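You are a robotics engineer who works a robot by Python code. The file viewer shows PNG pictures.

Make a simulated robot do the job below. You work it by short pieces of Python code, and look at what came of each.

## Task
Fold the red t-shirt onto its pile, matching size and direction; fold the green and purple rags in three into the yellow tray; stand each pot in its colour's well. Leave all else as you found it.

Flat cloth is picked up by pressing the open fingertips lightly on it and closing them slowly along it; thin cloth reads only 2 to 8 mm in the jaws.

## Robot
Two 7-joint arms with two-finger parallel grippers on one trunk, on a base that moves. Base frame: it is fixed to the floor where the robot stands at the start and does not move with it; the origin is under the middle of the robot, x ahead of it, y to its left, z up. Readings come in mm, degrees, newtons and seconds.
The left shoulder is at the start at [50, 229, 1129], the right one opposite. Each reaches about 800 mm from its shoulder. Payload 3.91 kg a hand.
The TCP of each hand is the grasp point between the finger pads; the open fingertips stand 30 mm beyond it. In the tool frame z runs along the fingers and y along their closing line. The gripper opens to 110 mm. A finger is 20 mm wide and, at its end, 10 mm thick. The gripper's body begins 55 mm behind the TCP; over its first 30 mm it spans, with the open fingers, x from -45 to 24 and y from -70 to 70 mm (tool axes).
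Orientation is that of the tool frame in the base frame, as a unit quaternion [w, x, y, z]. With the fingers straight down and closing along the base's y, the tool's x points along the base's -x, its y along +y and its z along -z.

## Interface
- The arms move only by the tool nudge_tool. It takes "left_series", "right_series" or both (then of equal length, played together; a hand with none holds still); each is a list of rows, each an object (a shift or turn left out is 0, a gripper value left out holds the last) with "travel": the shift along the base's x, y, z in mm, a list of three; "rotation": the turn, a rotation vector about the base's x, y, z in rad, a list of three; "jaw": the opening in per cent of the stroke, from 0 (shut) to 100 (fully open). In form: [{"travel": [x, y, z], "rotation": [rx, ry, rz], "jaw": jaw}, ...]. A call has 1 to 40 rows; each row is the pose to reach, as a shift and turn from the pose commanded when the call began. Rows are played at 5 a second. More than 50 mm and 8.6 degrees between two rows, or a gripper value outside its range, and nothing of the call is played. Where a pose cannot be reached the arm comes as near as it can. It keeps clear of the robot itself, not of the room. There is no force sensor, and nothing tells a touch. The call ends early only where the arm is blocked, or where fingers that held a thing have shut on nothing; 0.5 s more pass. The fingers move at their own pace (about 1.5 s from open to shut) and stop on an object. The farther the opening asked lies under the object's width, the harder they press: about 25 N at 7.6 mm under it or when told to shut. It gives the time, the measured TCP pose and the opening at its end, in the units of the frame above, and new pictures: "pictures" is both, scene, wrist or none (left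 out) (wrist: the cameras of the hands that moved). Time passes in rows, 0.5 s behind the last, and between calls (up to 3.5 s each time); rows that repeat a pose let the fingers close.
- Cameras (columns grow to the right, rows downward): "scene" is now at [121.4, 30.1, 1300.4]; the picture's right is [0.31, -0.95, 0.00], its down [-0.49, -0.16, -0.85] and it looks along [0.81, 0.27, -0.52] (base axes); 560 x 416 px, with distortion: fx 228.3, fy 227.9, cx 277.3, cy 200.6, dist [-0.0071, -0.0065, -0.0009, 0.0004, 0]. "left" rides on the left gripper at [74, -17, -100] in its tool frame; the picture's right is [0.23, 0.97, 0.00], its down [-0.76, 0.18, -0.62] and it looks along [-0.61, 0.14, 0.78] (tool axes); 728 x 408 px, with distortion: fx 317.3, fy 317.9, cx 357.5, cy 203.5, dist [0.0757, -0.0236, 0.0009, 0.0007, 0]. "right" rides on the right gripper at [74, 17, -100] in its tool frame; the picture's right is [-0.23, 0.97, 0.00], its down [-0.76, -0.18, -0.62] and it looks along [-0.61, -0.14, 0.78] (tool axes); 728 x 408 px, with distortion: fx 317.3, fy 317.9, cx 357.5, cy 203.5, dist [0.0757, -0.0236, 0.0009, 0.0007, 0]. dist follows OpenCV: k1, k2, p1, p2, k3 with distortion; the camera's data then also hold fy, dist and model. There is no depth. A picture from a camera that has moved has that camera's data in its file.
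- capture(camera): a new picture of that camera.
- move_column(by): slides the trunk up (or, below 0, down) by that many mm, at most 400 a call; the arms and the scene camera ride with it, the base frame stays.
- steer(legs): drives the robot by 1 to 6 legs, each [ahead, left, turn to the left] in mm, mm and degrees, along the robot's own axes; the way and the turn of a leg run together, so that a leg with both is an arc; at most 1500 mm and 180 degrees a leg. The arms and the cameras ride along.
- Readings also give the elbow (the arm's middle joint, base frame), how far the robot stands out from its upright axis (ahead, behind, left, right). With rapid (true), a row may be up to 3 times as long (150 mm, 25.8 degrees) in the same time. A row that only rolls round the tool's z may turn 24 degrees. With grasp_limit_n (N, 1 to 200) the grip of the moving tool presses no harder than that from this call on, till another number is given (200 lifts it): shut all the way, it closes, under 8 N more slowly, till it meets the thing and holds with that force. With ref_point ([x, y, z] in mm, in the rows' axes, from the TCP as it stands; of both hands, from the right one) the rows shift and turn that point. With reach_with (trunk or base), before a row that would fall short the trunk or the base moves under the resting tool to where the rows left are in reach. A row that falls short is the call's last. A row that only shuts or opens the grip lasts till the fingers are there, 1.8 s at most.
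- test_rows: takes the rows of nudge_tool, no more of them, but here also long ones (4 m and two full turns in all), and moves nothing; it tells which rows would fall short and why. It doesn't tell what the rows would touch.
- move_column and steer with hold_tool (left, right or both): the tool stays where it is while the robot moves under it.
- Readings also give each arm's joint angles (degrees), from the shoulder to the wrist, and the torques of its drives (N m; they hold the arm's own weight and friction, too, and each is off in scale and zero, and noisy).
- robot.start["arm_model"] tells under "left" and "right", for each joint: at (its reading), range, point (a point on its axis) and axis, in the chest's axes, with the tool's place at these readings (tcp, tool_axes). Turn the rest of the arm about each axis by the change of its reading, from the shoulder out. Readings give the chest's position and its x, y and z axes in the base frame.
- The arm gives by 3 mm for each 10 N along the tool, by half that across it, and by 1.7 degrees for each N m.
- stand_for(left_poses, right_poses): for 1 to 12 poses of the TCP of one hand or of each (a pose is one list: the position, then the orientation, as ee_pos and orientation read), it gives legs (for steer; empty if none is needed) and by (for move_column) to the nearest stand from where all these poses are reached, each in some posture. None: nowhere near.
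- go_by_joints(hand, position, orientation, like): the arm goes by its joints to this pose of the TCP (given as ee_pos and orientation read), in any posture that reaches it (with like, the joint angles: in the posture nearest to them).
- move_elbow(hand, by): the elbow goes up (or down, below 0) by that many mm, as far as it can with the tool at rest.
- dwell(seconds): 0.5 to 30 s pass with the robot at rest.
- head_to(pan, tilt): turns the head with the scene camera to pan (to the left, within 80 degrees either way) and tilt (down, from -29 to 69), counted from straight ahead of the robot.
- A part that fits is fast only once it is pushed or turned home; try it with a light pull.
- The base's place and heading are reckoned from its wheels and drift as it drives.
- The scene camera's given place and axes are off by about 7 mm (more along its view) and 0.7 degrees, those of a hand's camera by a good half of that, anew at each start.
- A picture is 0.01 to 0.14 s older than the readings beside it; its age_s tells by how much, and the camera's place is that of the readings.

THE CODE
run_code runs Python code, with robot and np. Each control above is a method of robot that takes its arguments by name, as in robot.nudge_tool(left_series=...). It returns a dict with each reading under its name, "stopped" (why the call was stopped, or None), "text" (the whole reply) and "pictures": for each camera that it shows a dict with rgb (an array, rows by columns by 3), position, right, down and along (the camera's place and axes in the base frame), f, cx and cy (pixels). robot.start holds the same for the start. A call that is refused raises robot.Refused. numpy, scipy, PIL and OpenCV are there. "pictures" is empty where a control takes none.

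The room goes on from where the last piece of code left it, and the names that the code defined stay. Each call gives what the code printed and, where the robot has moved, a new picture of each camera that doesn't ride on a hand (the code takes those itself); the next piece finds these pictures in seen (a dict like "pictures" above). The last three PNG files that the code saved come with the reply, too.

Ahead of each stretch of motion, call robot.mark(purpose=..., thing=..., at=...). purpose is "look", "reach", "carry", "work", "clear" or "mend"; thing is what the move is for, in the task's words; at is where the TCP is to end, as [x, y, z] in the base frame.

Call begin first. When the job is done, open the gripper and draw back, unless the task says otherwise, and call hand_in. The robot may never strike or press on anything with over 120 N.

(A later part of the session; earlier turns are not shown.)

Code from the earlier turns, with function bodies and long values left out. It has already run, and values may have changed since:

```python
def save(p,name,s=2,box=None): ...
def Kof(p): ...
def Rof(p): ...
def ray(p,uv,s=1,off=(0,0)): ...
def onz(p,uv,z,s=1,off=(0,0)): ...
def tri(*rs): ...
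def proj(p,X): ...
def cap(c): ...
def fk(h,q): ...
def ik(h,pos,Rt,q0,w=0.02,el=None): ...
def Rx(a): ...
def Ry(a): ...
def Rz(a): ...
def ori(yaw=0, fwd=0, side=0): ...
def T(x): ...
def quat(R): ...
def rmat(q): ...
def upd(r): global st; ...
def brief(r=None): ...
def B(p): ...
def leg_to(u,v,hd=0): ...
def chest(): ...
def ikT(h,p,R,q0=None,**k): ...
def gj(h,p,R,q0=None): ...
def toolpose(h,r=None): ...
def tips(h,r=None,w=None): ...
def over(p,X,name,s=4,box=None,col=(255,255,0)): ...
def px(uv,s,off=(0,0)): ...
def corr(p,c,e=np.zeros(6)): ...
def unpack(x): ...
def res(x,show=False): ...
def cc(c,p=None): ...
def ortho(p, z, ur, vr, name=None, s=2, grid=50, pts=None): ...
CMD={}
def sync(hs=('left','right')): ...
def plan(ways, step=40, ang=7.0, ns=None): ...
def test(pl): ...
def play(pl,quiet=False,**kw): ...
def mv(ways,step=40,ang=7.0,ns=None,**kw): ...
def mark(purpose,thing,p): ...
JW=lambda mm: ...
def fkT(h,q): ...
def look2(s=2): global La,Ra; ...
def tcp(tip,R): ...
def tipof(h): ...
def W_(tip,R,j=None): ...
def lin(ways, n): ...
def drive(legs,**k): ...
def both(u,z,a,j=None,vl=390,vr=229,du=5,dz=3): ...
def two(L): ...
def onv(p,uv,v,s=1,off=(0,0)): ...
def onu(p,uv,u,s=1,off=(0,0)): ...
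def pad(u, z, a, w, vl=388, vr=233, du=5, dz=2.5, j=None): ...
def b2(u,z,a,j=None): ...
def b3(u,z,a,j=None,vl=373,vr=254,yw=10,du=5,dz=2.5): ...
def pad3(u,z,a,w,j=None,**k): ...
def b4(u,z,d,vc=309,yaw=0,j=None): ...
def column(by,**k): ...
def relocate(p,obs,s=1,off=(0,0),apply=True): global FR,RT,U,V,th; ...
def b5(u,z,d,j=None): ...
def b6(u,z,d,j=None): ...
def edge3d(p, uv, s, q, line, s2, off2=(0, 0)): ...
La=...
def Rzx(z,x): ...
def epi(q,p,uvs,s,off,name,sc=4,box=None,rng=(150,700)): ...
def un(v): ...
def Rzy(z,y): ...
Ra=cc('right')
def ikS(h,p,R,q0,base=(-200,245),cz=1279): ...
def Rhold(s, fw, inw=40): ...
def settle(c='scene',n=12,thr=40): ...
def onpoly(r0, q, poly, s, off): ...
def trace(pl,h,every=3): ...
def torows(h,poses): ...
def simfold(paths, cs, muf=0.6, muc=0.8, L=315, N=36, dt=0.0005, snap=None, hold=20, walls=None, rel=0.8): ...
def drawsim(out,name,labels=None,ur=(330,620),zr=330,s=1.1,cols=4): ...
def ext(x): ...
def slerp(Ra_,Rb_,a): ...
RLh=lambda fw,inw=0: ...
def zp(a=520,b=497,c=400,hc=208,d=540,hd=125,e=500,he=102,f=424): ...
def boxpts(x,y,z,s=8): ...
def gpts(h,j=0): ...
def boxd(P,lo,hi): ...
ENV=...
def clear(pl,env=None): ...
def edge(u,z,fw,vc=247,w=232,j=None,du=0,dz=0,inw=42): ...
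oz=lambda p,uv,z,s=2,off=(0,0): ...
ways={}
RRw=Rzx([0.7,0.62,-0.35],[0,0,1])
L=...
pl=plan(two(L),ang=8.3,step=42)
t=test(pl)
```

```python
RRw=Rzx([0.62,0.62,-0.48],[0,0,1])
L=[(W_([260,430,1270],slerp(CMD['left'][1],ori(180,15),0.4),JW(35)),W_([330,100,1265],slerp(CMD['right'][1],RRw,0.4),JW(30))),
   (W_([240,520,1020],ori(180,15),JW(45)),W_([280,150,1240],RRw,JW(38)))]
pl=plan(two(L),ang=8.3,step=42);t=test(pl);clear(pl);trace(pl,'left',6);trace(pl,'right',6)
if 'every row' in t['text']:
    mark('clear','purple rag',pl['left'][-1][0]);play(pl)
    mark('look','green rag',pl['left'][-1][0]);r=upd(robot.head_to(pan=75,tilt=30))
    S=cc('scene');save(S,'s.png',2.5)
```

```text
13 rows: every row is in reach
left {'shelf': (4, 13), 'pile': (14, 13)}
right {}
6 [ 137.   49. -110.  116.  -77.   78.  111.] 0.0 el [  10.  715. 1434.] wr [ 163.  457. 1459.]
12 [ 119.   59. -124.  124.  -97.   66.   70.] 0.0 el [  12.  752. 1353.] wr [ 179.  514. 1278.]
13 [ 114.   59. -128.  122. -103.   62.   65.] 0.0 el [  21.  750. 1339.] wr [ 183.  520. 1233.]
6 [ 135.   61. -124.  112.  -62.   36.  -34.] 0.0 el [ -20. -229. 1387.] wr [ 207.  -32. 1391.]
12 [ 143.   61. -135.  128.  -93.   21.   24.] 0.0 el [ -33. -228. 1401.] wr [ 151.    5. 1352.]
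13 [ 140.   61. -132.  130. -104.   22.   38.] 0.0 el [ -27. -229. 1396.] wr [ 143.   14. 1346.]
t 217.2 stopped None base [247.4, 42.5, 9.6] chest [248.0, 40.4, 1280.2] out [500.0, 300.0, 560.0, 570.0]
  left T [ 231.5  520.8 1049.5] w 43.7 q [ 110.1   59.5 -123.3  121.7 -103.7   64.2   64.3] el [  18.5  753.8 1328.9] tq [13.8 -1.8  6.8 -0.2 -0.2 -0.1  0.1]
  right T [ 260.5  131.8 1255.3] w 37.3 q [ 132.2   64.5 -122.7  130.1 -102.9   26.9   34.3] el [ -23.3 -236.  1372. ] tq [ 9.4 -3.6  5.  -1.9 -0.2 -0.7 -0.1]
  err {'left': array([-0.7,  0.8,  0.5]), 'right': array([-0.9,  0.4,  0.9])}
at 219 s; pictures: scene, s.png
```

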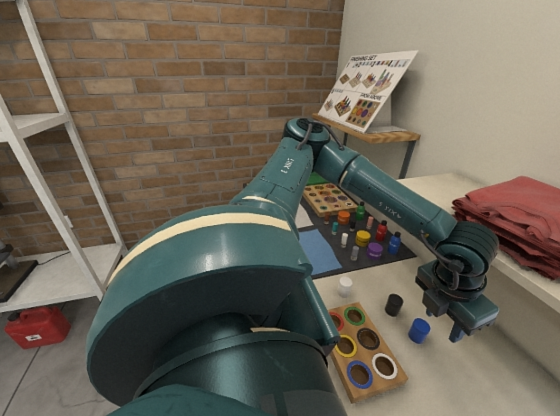

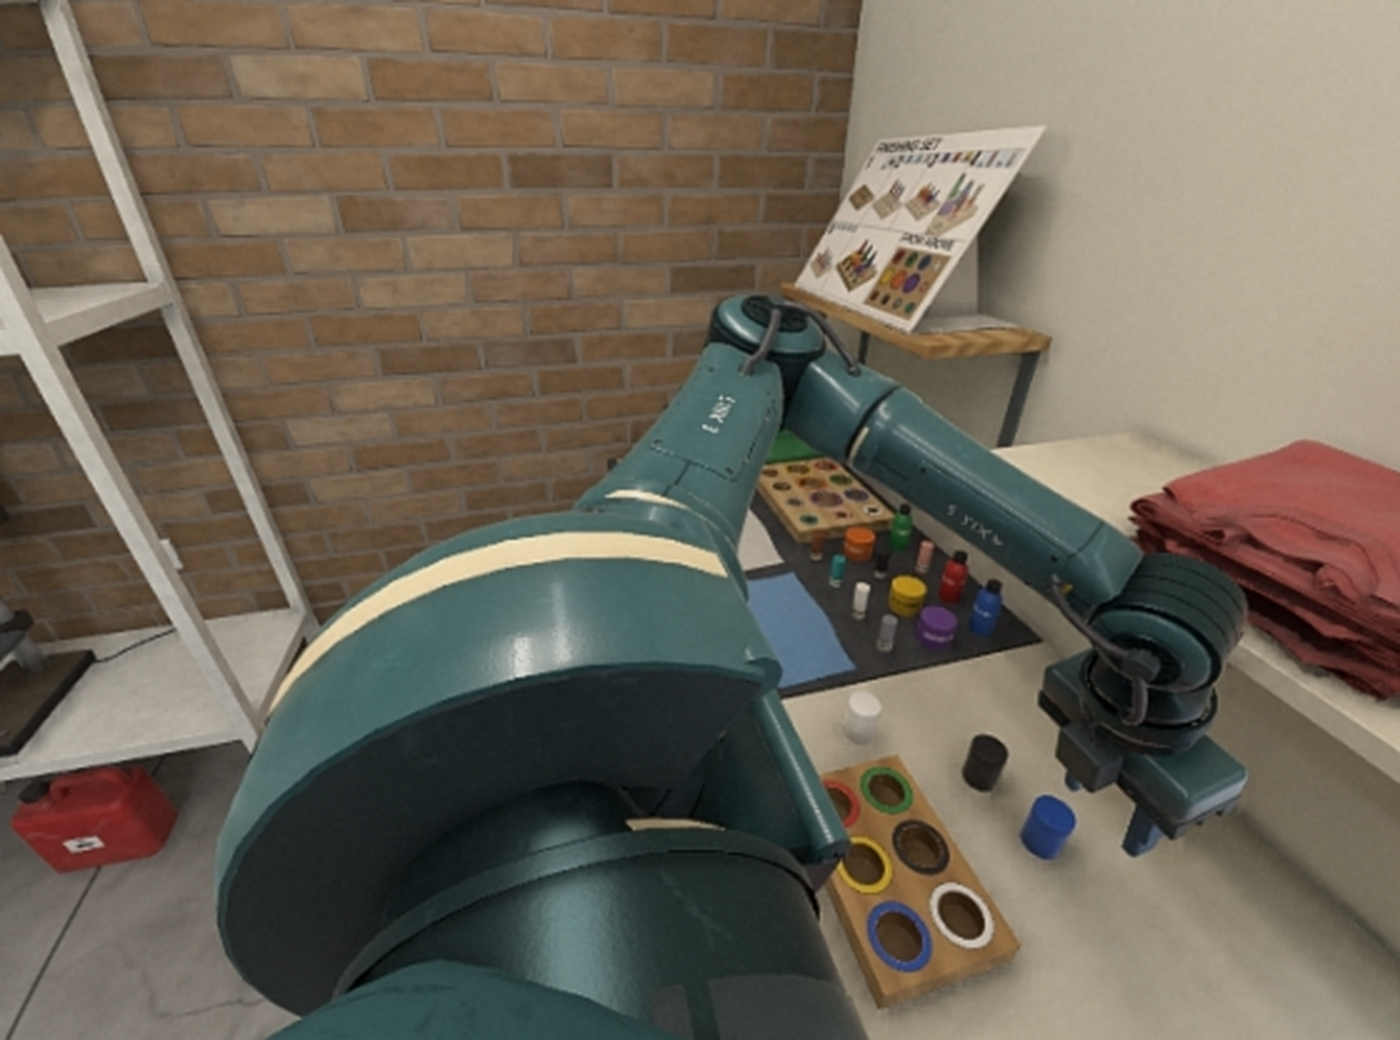

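```python
s_=2.5
cw=onu(S,(857,50),585,s_);print('room corner',cw, onu(S,(843,180),585,s_))
vw=cw[1]
print('can',oz(S,(60,872),0,s_),oz(S,(165,848),0,s_))
for uv in [(300,608),(160,285),(60,10)]: print('rack back post',onv(S,uv,vw-30,s_))
p=onv(S,(300,608),vw-30,s_);q=onv(S,(160,290),vw-30,s_)
print('rack front',oz(S,(255,742),p[2],s_),oz(S,(35,335),q[2],s_),oz(S,(0,778),p[2],s_))
print('dark table',oz(S,(612,460),801,s_),oz(S,(1040,642),801,s_),oz(S,(780,692),801,s_))
for uv in [(1050,340),(925,345),(785,288)]: print('wood shelf',onu(S,uv,585 if uv[0]>1000 else 380,s_))
```

```text
room corner [ 585.  1746.3 1690.4] [ 585.  1743.9 1446.2]
can [-1447.  1430.     0.] [-1220.  1442.     0.]
rack back post [-839.5 1716.3  476.8]
rack back post [-840.6 1716.3 1275.5]
rack back post [-829.8 1716.3 1699.8]
rack front [-795. 1285.  477.] [-829. 1348. 1266.] [-1246.  1304.   477.]
dark table [  -2. 1723.  801.] [577. 873. 801.] [132. 883. 801.]
wood shelf [ 585.  1039.  1244.3]
wood shelf [ 380.  1048.4 1247. ]
wood shelf [ 380.  1557.4 1243. ]
at 219 s; pictures: none, as the robot has not moved
```

```python
mark('reach','green rag',[100,1400,1050])
upd(robot.head_to(pan=45,tilt=42))
drive([[-100,100,0],[20,725,6]])
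S=cc('scene');save(S,'s.png',2.5);look2()
```

```text
t 228.6 stopped None base [-25.1, 837.9, 17.0] chest [-22.9, 840.3, 1280.1] out [500.0, 300.0, 560.0, 570.0]
  left T [  62.5 1403.8 1049.8] w 43.7 q [ 110.1   59.6 -123.3  121.8 -103.7   64.2   64.4] el [-177.5 1609.3 1329.1] tq [13.5 -2.6  6.6 -0.3 -0.3 -0.1  0.1]
  right T [ 138.6 1021.3 1255.1] w 37.3 q [ 132.1   64.5 -122.7  130.1 -102.8   26.9   34.2] el [ -98.1  622.3 1371.9] tq [ 9.8 -3.4  5.3 -1.8 -0.3 -0.7 -0.1]
  base T [-330.8 1096.4    0. ] 7.463986865996523
at 229 s; pictures: scene, s.png, a.png, b.png
```

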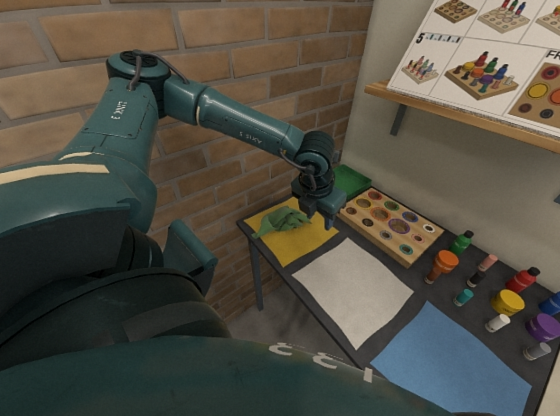

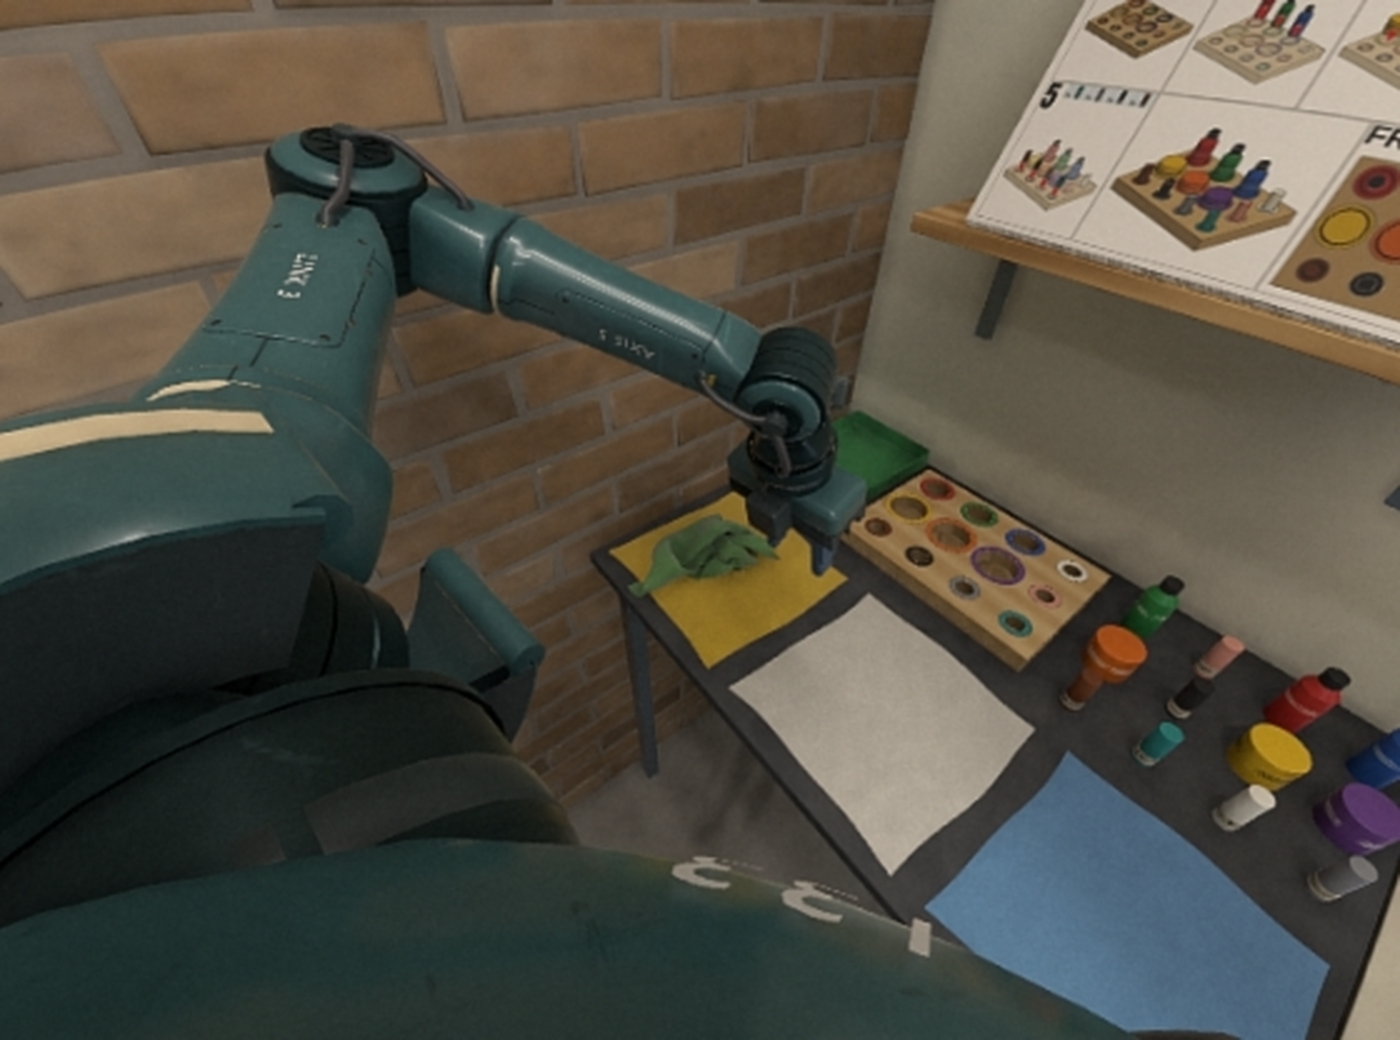

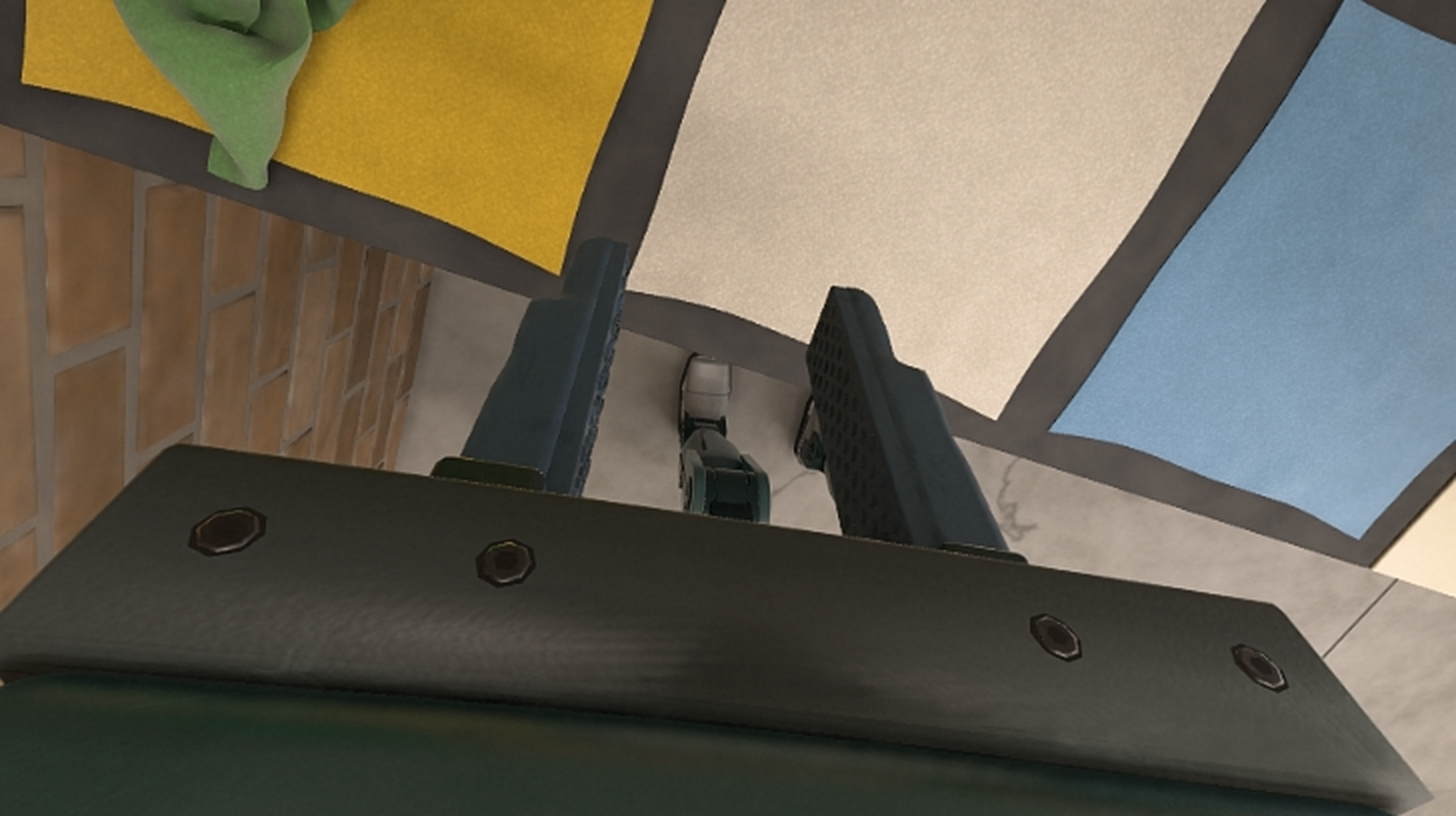

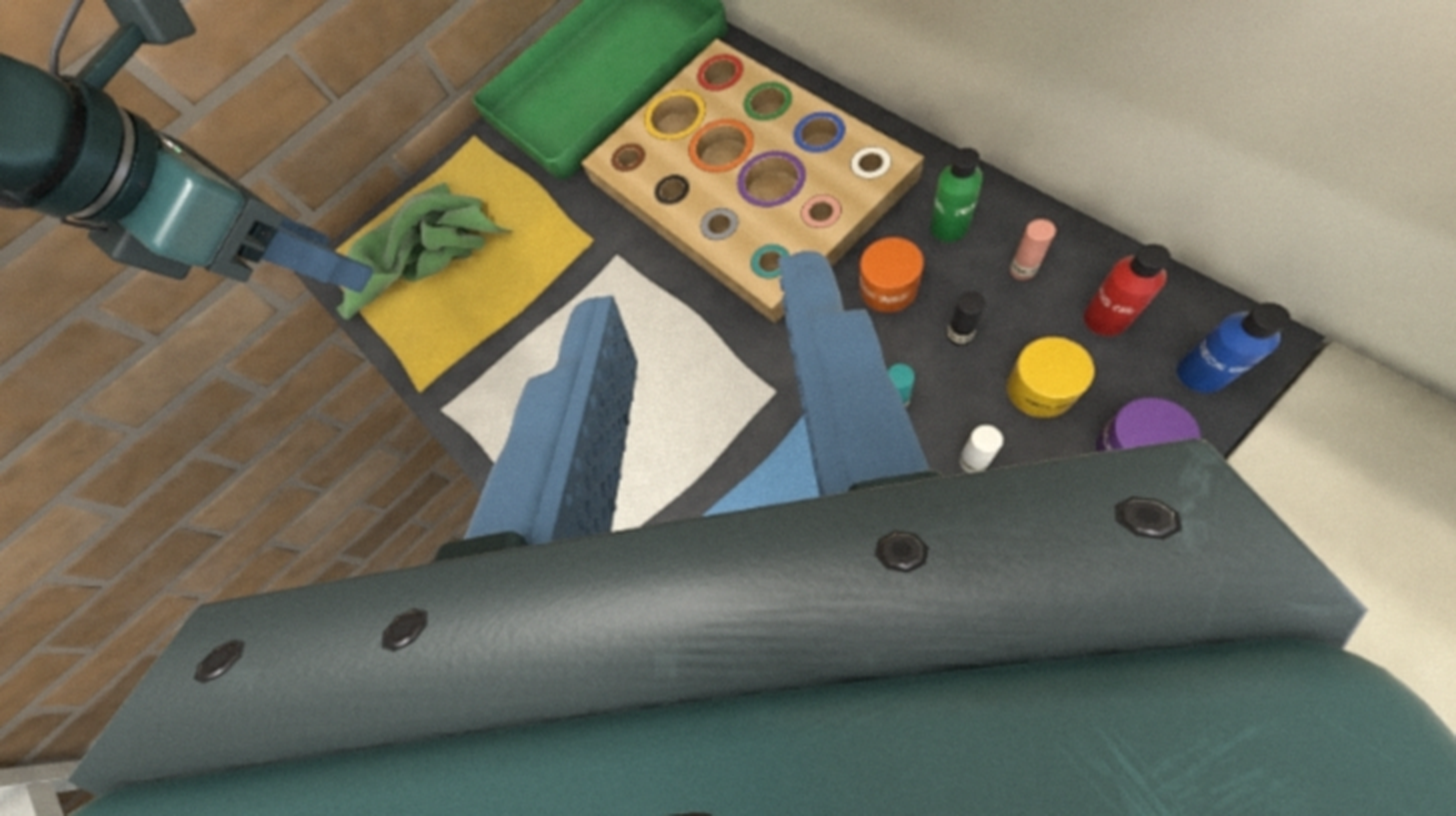

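```python
save(S,'s.png',12,(240,195,325,245));save(La,'a.png',7,(40,0,200,110));save(Ra,'b.png',11,(160,80,270,170))
print('yellow cloth',[oz(S,uv,802,2.5) for uv in [(610,552),(709,667),(847,579),(735,492)]])
print('yellow cloth L',[oz(La,uv,802) for uv in [(22,83),(560,275)]],'R',[oz(Ra,uv,802) for uv in [(421,391),(594,240),(474,135)]])
print('table edge',oz(La,(0,125),801),oz(La,(530,298),801),oz(La,(1370,570),801),oz(S,(590,555),801,2.5))
```

```text
yellow cloth [array([  16., 1714.,  802.]), array([  12., 1468.,  802.]), array([ 261., 1461.,  802.]), array([ 258., 1706.,  802.])]
yellow cloth L [array([  13., 1709.,  802.]), array([   7., 1462.,  802.])] R [array([   6., 1471.,  802.]), array([ 257., 1465.,  802.]), array([ 261., 1717.,  802.])]
table edge [  -9. 1720.  801.] [ -12. 1474.  801.] [-19. 864. 801.] [ -11. 1728.  801.]
at 229 s; pictures: s.png, a.png, b.png
```

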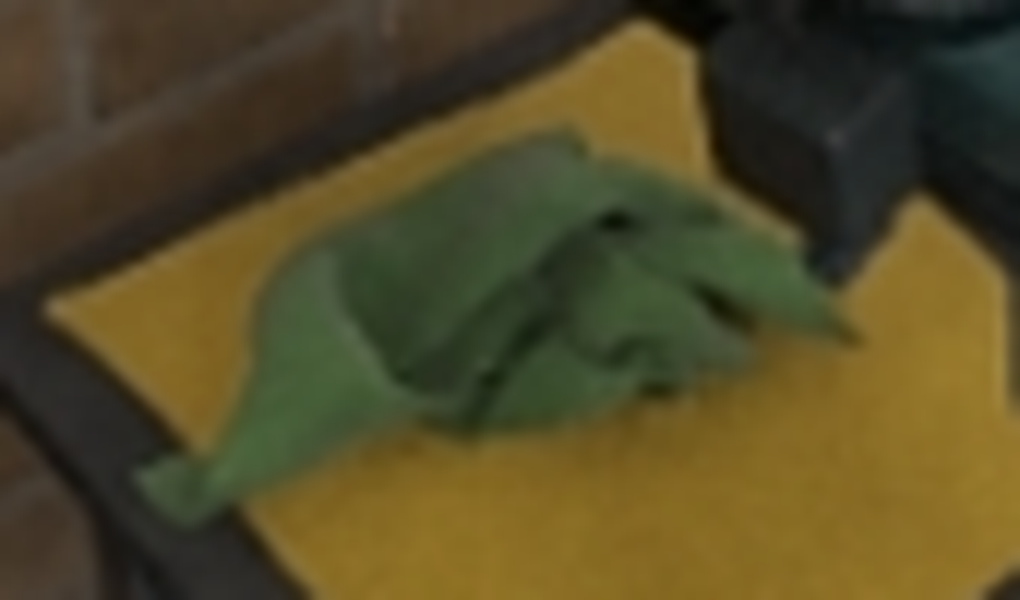

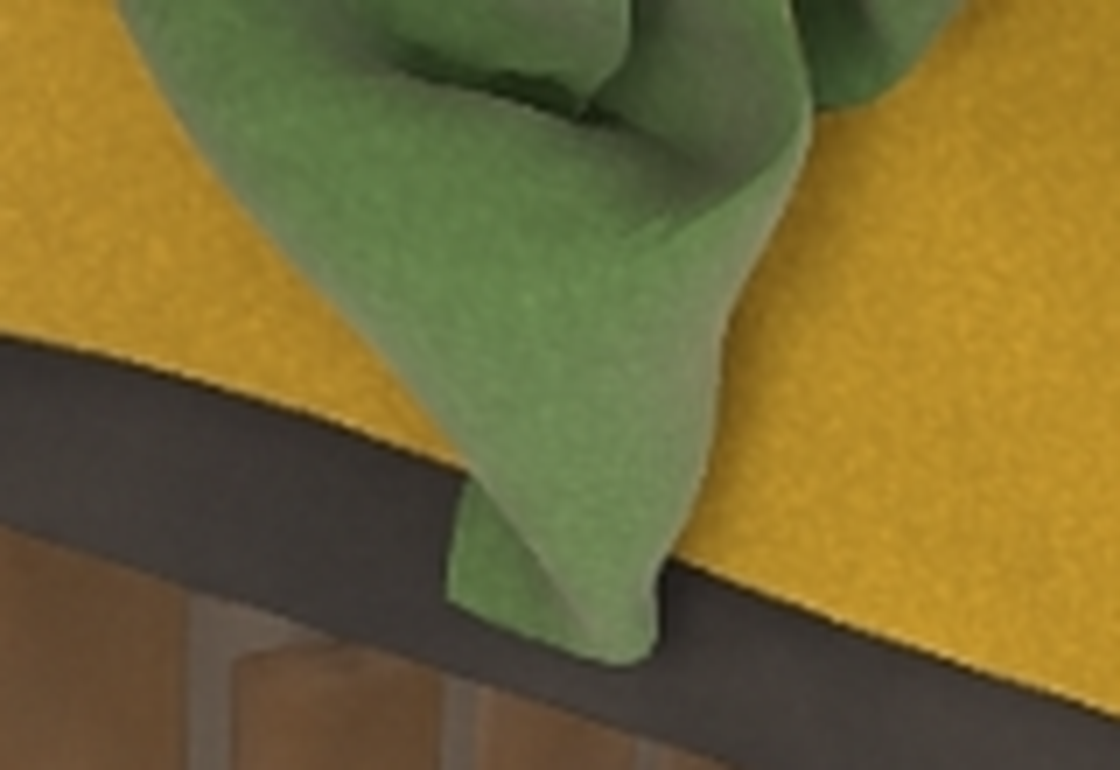

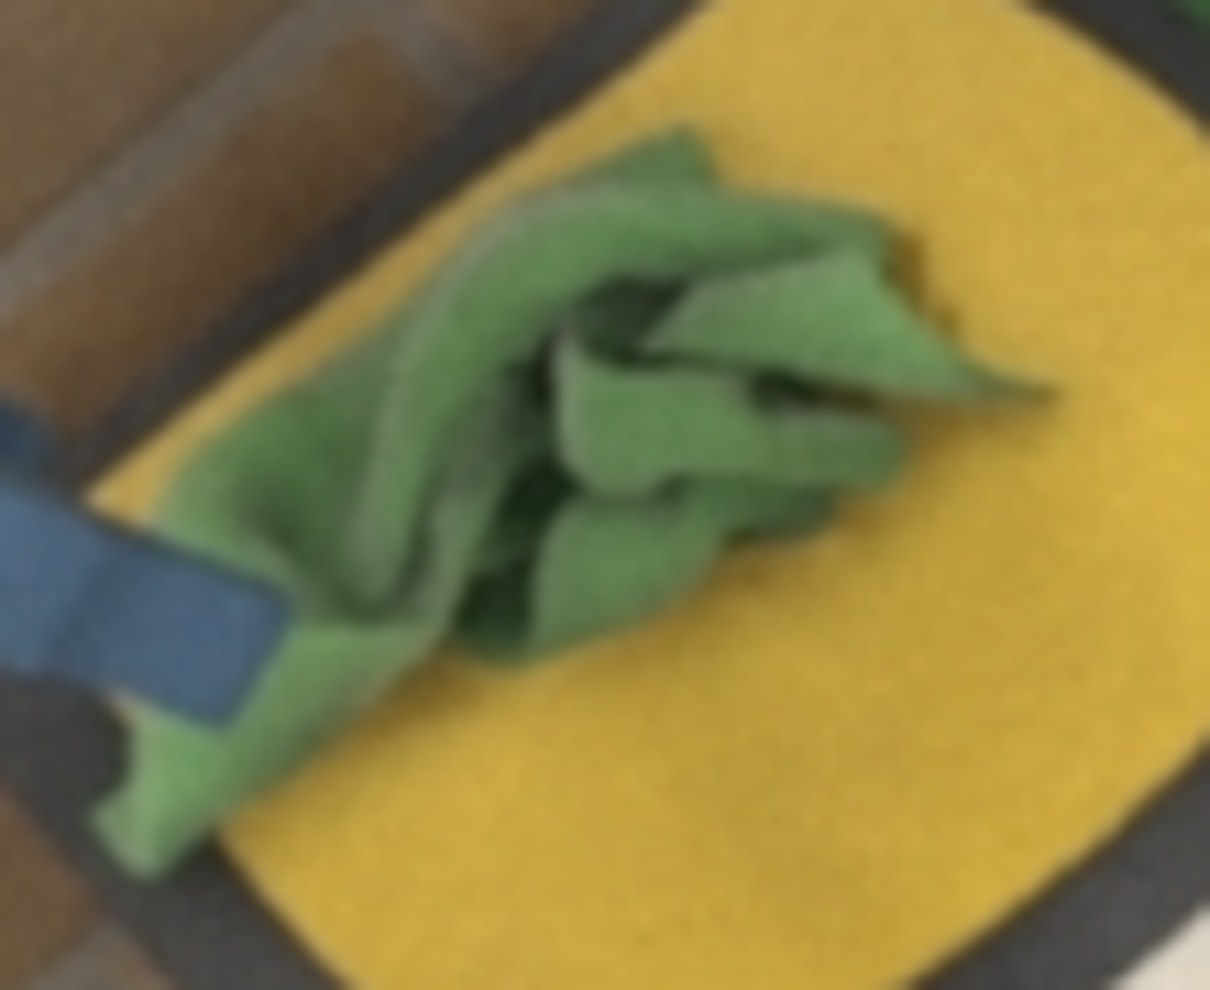

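```python
oS=(240,195);oR=(160,80)
def t2(a,b):
    X,e=tri(ray(S,a,12,oS),ray(Ra,b,11,oR));return T(X).round(0),e
print('c2',t2((860,343),(1055,393)));print('c3',t2((570,128),(688,120)));print('c1',t2((135,472),(90,820)),oz(La,(447,600),802,7,(40,0)))
print('c2 ridge',t2((800,255),(865,255)),t2((620,240),(650,340)))
print('yellow',T(tri(ray(S,(709,667),2.5),ray(Ra,(421,391),2),ray(La,(560,275),2))[0]),T(tri(ray(S,(847,579),2.5),ray(Ra,(594,240),2))[0]))
print('room corner',onu(S,(900,170),585,2.5),onu(S,(860,380),585,2.5))
```

```text
c2 (array([ 199., 1540.,  818.]), [0.1, 0.1])
c3 (array([ 190., 1668.,  818.]), [0.1, 0.1])
c1 (array([  -3., 1633.,  813.]), [1.3, 1.3]) [   1. 1634.  802.]
c2 ridge (array([ 187., 1559.,  853.]), [3.4, 3.4]) (array([ 149., 1595.,  846.]), [2.0, 2.0])
yellow [   8.3 1461.9  812.3] [ 254.6 1457.   810.5]
room corner [ 585.  1744.2 1239.8] [ 585.  1734.2  891. ]
at 229 s; pictures: none, as the robot has not moved
```

```python
ENV2={'wall':((-2000,1738,0),(700,1900,2500)),'back':((585,0,0),(700,1900,2500)),'wshelf':((370,1035,1225),(585,1565,1600)),'table':((-12,0,760),(585,1728,802)),'gtray':((275,1545,801),(585,1730,850)),'board':((285,1180,801),(560,1545,835))}
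def clear(pl,env=None,lim=60):
    m=1e9
    for h,rows in pl.items():
        best={}
        for i,(p,R,j) in enumerate(rows):
            P=gpts(h,j)@R.T+p
            for n,(lo,hi) in (env or ENV).items():
                d=boxd(P,lo,hi)
                if n not in best or d<best[n][0]: best[n]=(round(float(d)),i+1)
        print(h,{n:v for n,v in best.items() if v[0]<lim});m=min(m,min(v[0] for v in best.values()))
    return m
Rl=ori(190,22)
pl=plan({'left':[W_([205,1545,940],Rl,JW(45))]},step=36);t=test(pl);c=clear(pl,ENV2);trace(pl,'left',2)
if 'every row' in t['text'] and c>30:
    mark('reach','green rag',pl['left'][-1][0]);play(pl)
    S1,L1,R1=S,La,Ra
    S=cc('scene');save(S,'s.png',2.5);look2()
```

```text
6 rows: every row is in reach
left {}
2 [ 106.   60. -124.  110. -103.   56.   55.] 0.0 el [-176. 1611. 1316.] wr [  50. 1447. 1204.]
4 [ 100.   58. -124.   95.  -99.   48.   44.] 0.0 el [-163. 1606. 1301.] wr [  86. 1496. 1174.]
6 [  93.   53. -121.   78.  -90.   42.   30.] 0.0 el [-141. 1594. 1279.] wr [ 123. 1545. 1144.]
t 230.3 stopped None base [-25.1, 838.1, 17.0] chest [-22.7, 840.6, 1279.9] out [630.0, 300.0, 540.0, 570.0]
  left T [ 193.6 1545.2  967.3] w 43.7 q [  92.7   53.6 -120.7   78.1  -90.1   41.4   30.1] el [-141.5 1595.  1278.9] tq [18.   0.1  6.4 -0.8 -0.1 -0.5  0.1]
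  right T [ 139.  1021.5 1255.1] w 37.3 q [ 132.2   64.5 -122.7  130.1 -102.8   27.    34.2] el [ -98.1  622.3 1371.9] tq [ 9.4 -4.   5.3 -1.8 -0.2 -0.7 -0.1]
  err {'left': array([-0.2,  0.2, -0.5])}
at 230 s; pictures: scene, s.png, a.png, b.png
```

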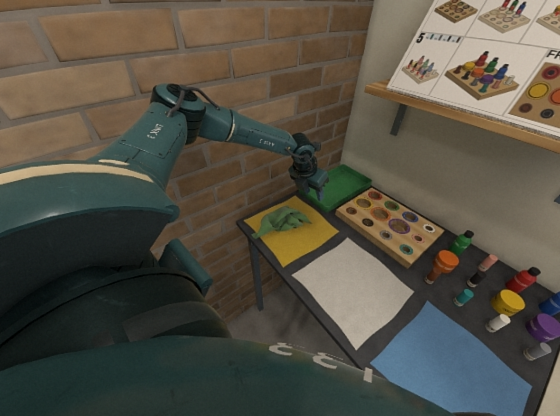

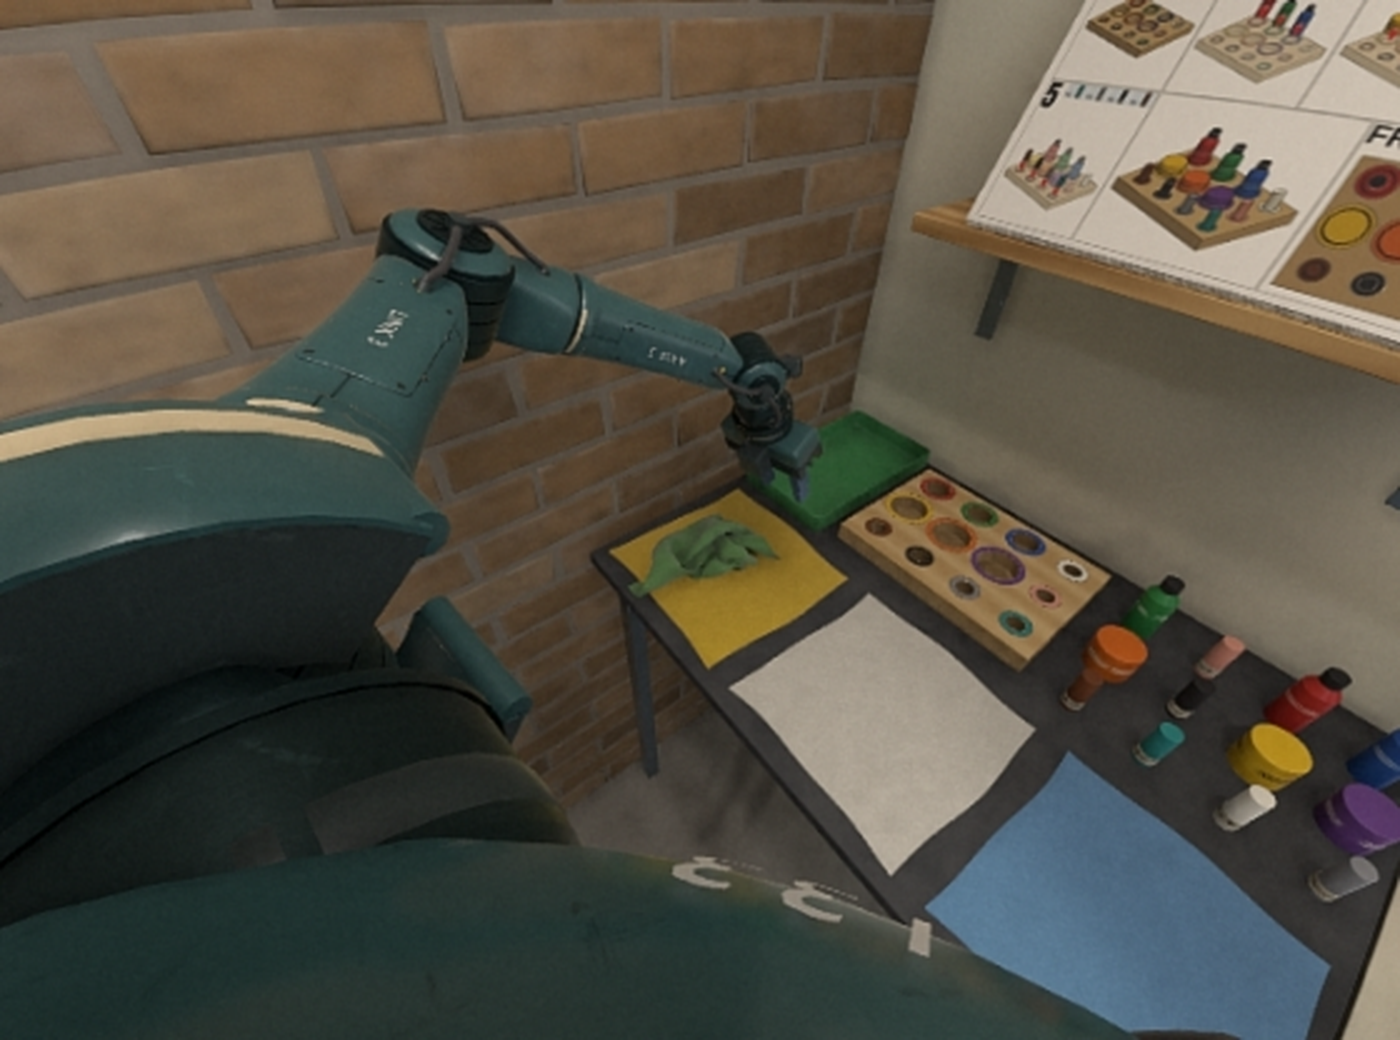

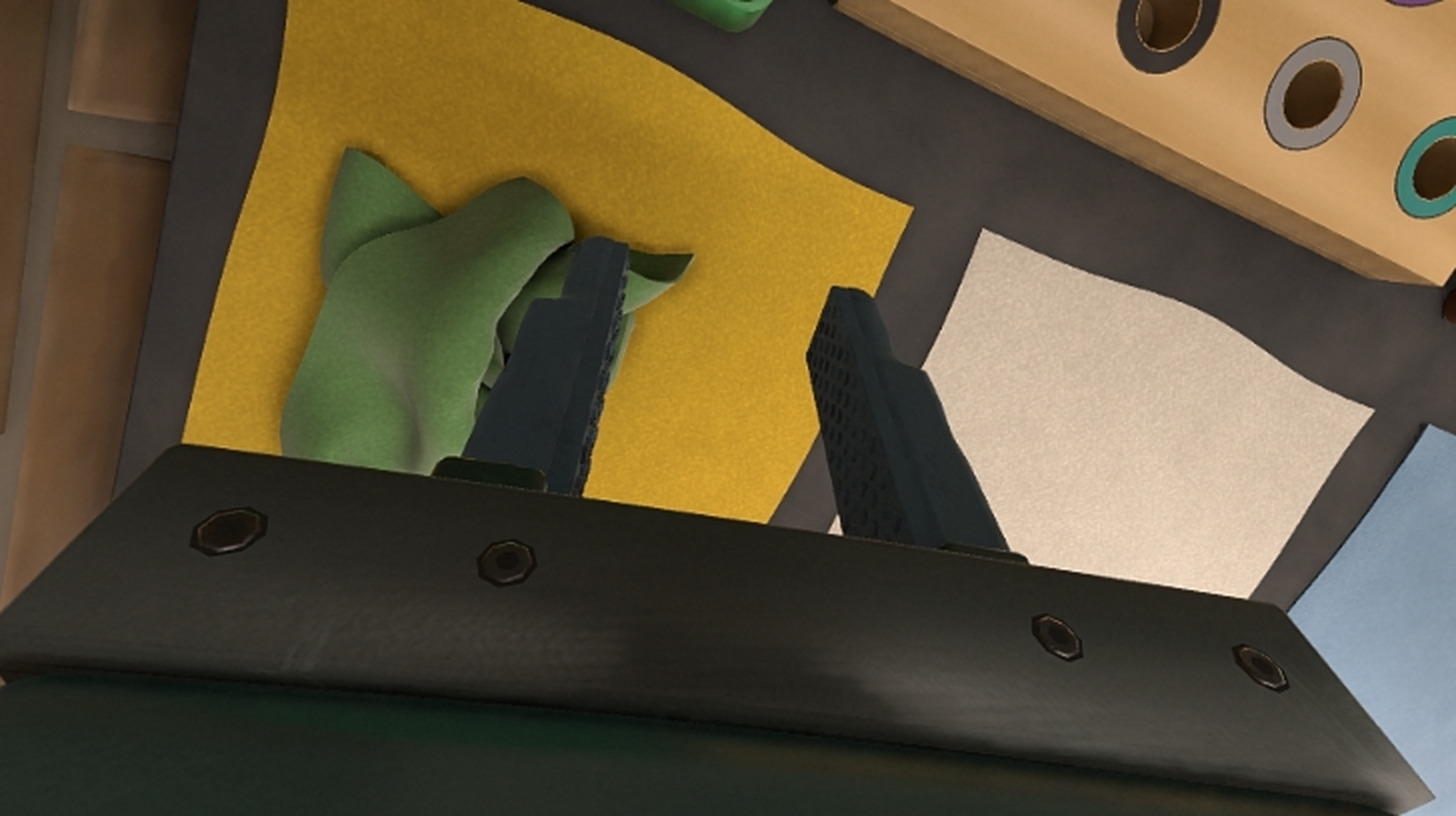

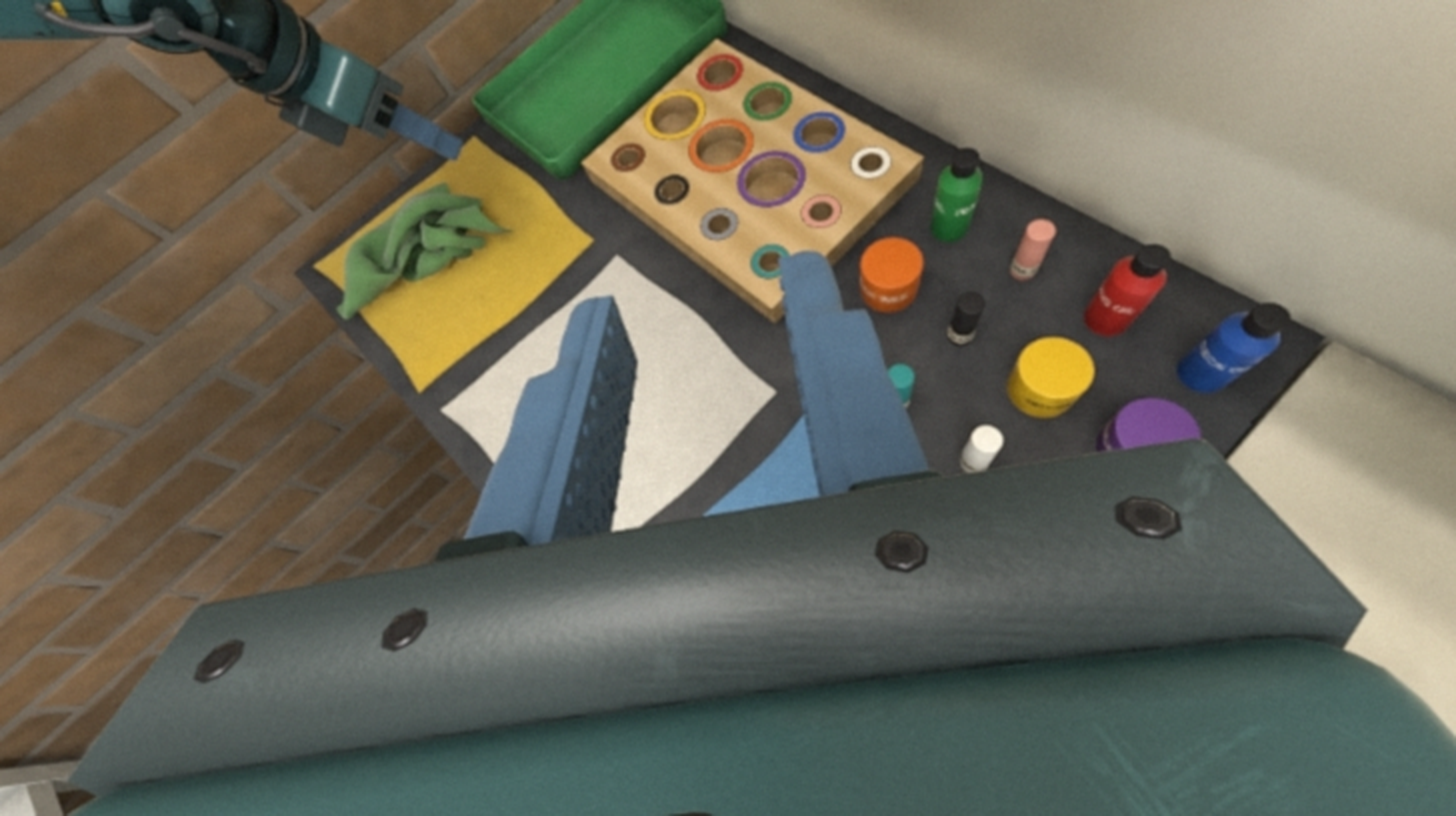

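```python
oL=(240,80)
save(La,'a.png',9,(240,80,370,190))
def t3(a,b,c):
    rs=[r for r in [a and ray(S,a,12,oS),b and ray(Ra,b,11,oR),c and ray(La,c,2)] if r]
    X,e=tri(*rs);return T(X).round(0),e
print('c2',t3((860,343),(1055,393),(693,254)),t3((860,343),None,(693,254)),t3(None,(1055,393),(693,254)))
print('c3',t3((570,128),(688,120),(348,148)))
print('yellow',T(tri(ray(S,(847,579),2.5),ray(Ra,(594,240),2),ray(La,(913,208),2))[0]),oz(La,(913,208),802))
epi(Ra,La,[(693,254),(660,252),(632,252),(678,280),(634,310)],2,(0,0),'b.png',14,(205,85,270,140),(200,330))
epi(S,La,[(693,254),(660,252),(632,252),(678,280),(634,310)],2,(0,0),'s.png',18,(280,200,320,235),(200,330))
```

```text
c2 (array([ 203., 1541.,  816.]), [2.4, 3.6, 5.8]) (array([ 205., 1541.,  812.]), [3.8, 3.8]) (array([ 204., 1539.,  818.]), [4.6, 4.6])
c3 (array([ 193., 1669.,  815.]), [1.9, 3.4, 5.2])
yellow [ 256.2 1456.9  810.3] [ 260. 1452.  802.]
at 230 s; pictures: a.png, b.png, s.png
```

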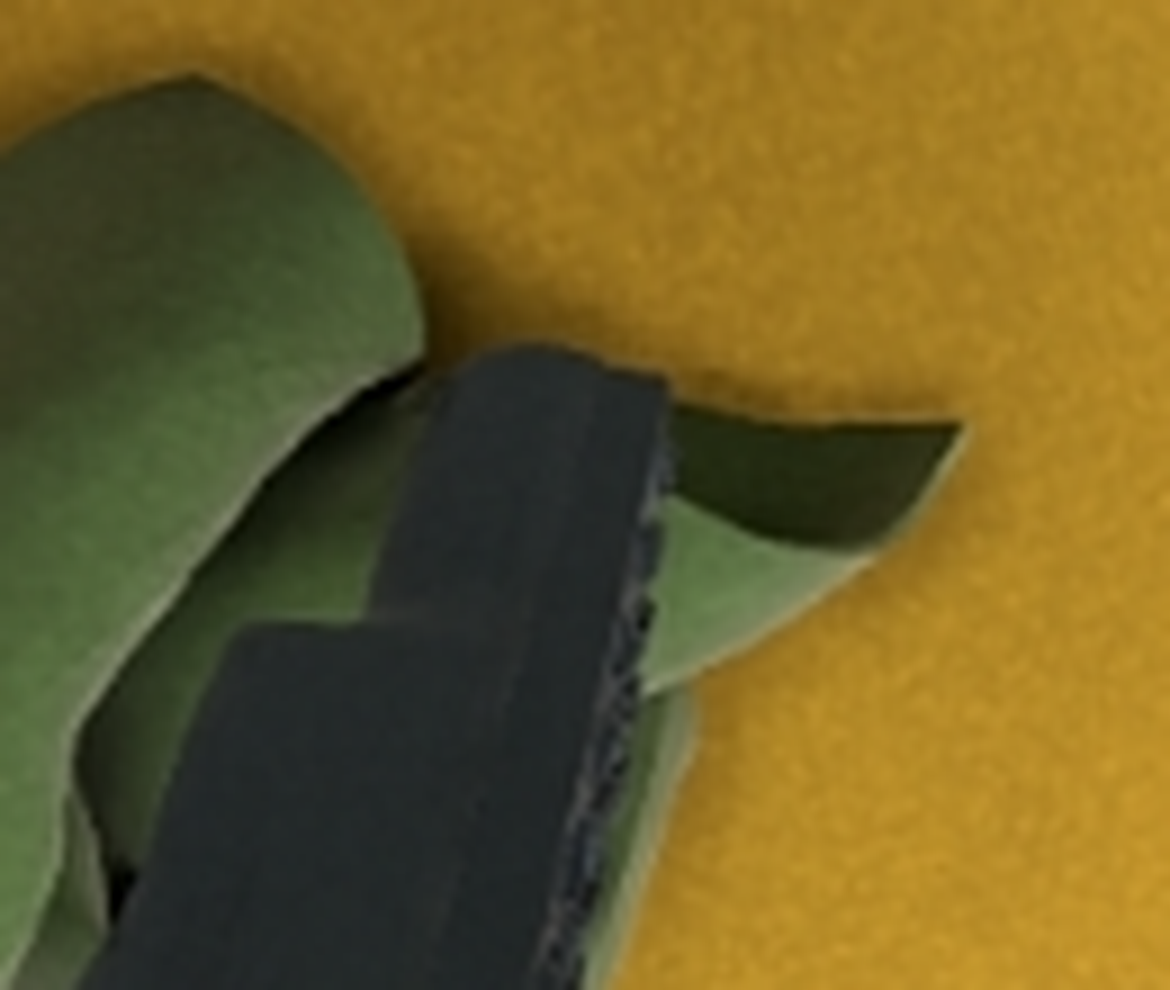

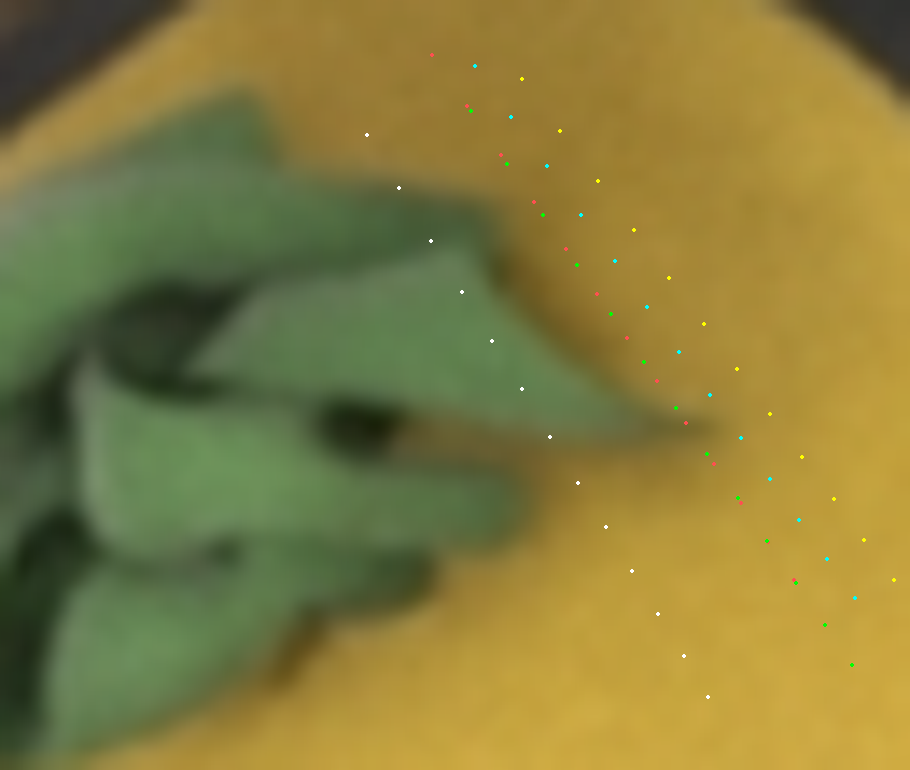

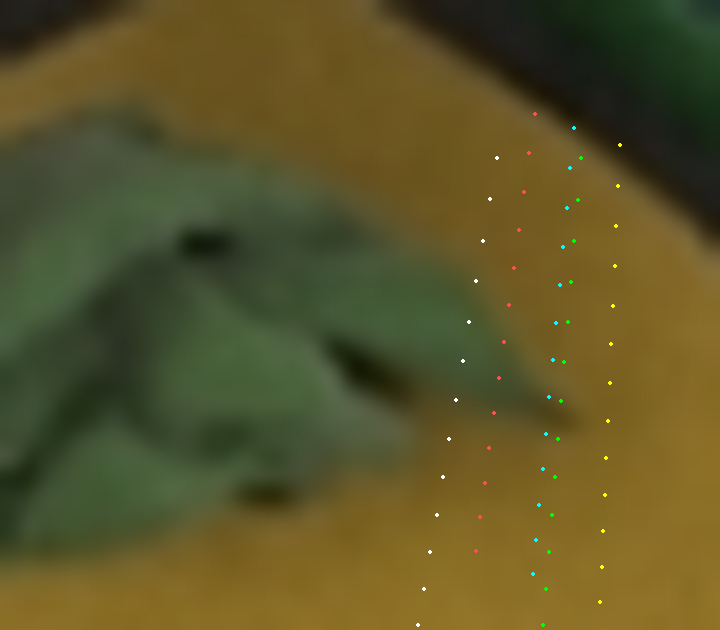

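```python
Rl=ori(113,5)
pl=plan({'left':[W_([200,1565,895],Rl,JW(34))]},step=36,ang=8.3);t=test(pl);c=clear(pl,ENV2);trace(pl,'left',5)
if 'every row' in t['text'] and c>30:
    mark('reach','green rag',pl['left'][-1][0]);play(pl)
    L2=La
    S=cc('scene');look2();save(La,'s.png',6,(270,40,470,220))
```

```text
10 rows: every row is in reach
left {}
5 [  87.   48. -115.   65.  -78.   50.  -23.] 0.0 el [-121. 1579. 1259.] wr [ 151. 1565. 1131.]
10 [  83.   41. -114.   52.  -76.   59.  -66.] 0.0 el [ -92. 1552. 1240.] wr [ 181. 1565. 1114.]
t 232.7 stopped None base [-25.1, 838.1, 17.0] chest [-22.7, 840.6, 1280.1] out [640.0, 300.0, 490.0, 570.0]
  left T [ 197.8 1564.7  924.7] w 34.7 q [  82.9   40.9 -114.7   51.5  -75.2   59.1  -65.9] el [ -90.3 1550.8 1241. ] tq [20.4  0.9  4.8 -1.4 -0.  -0.2  0.1]
  right T [ 138.9 1021.5 1255. ] w 37.3 q [ 132.1   64.5 -122.7  130.1 -102.9   26.9   34.2] el [ -98.1  622.3 1371.9] tq [ 9.5 -3.6  5.4 -2.  -0.3 -0.7 -0.1]
  err {'left': array([ 0.4, -0.3, -0.2])}
at 233 s; pictures: scene, a.png, b.png, s.png
```

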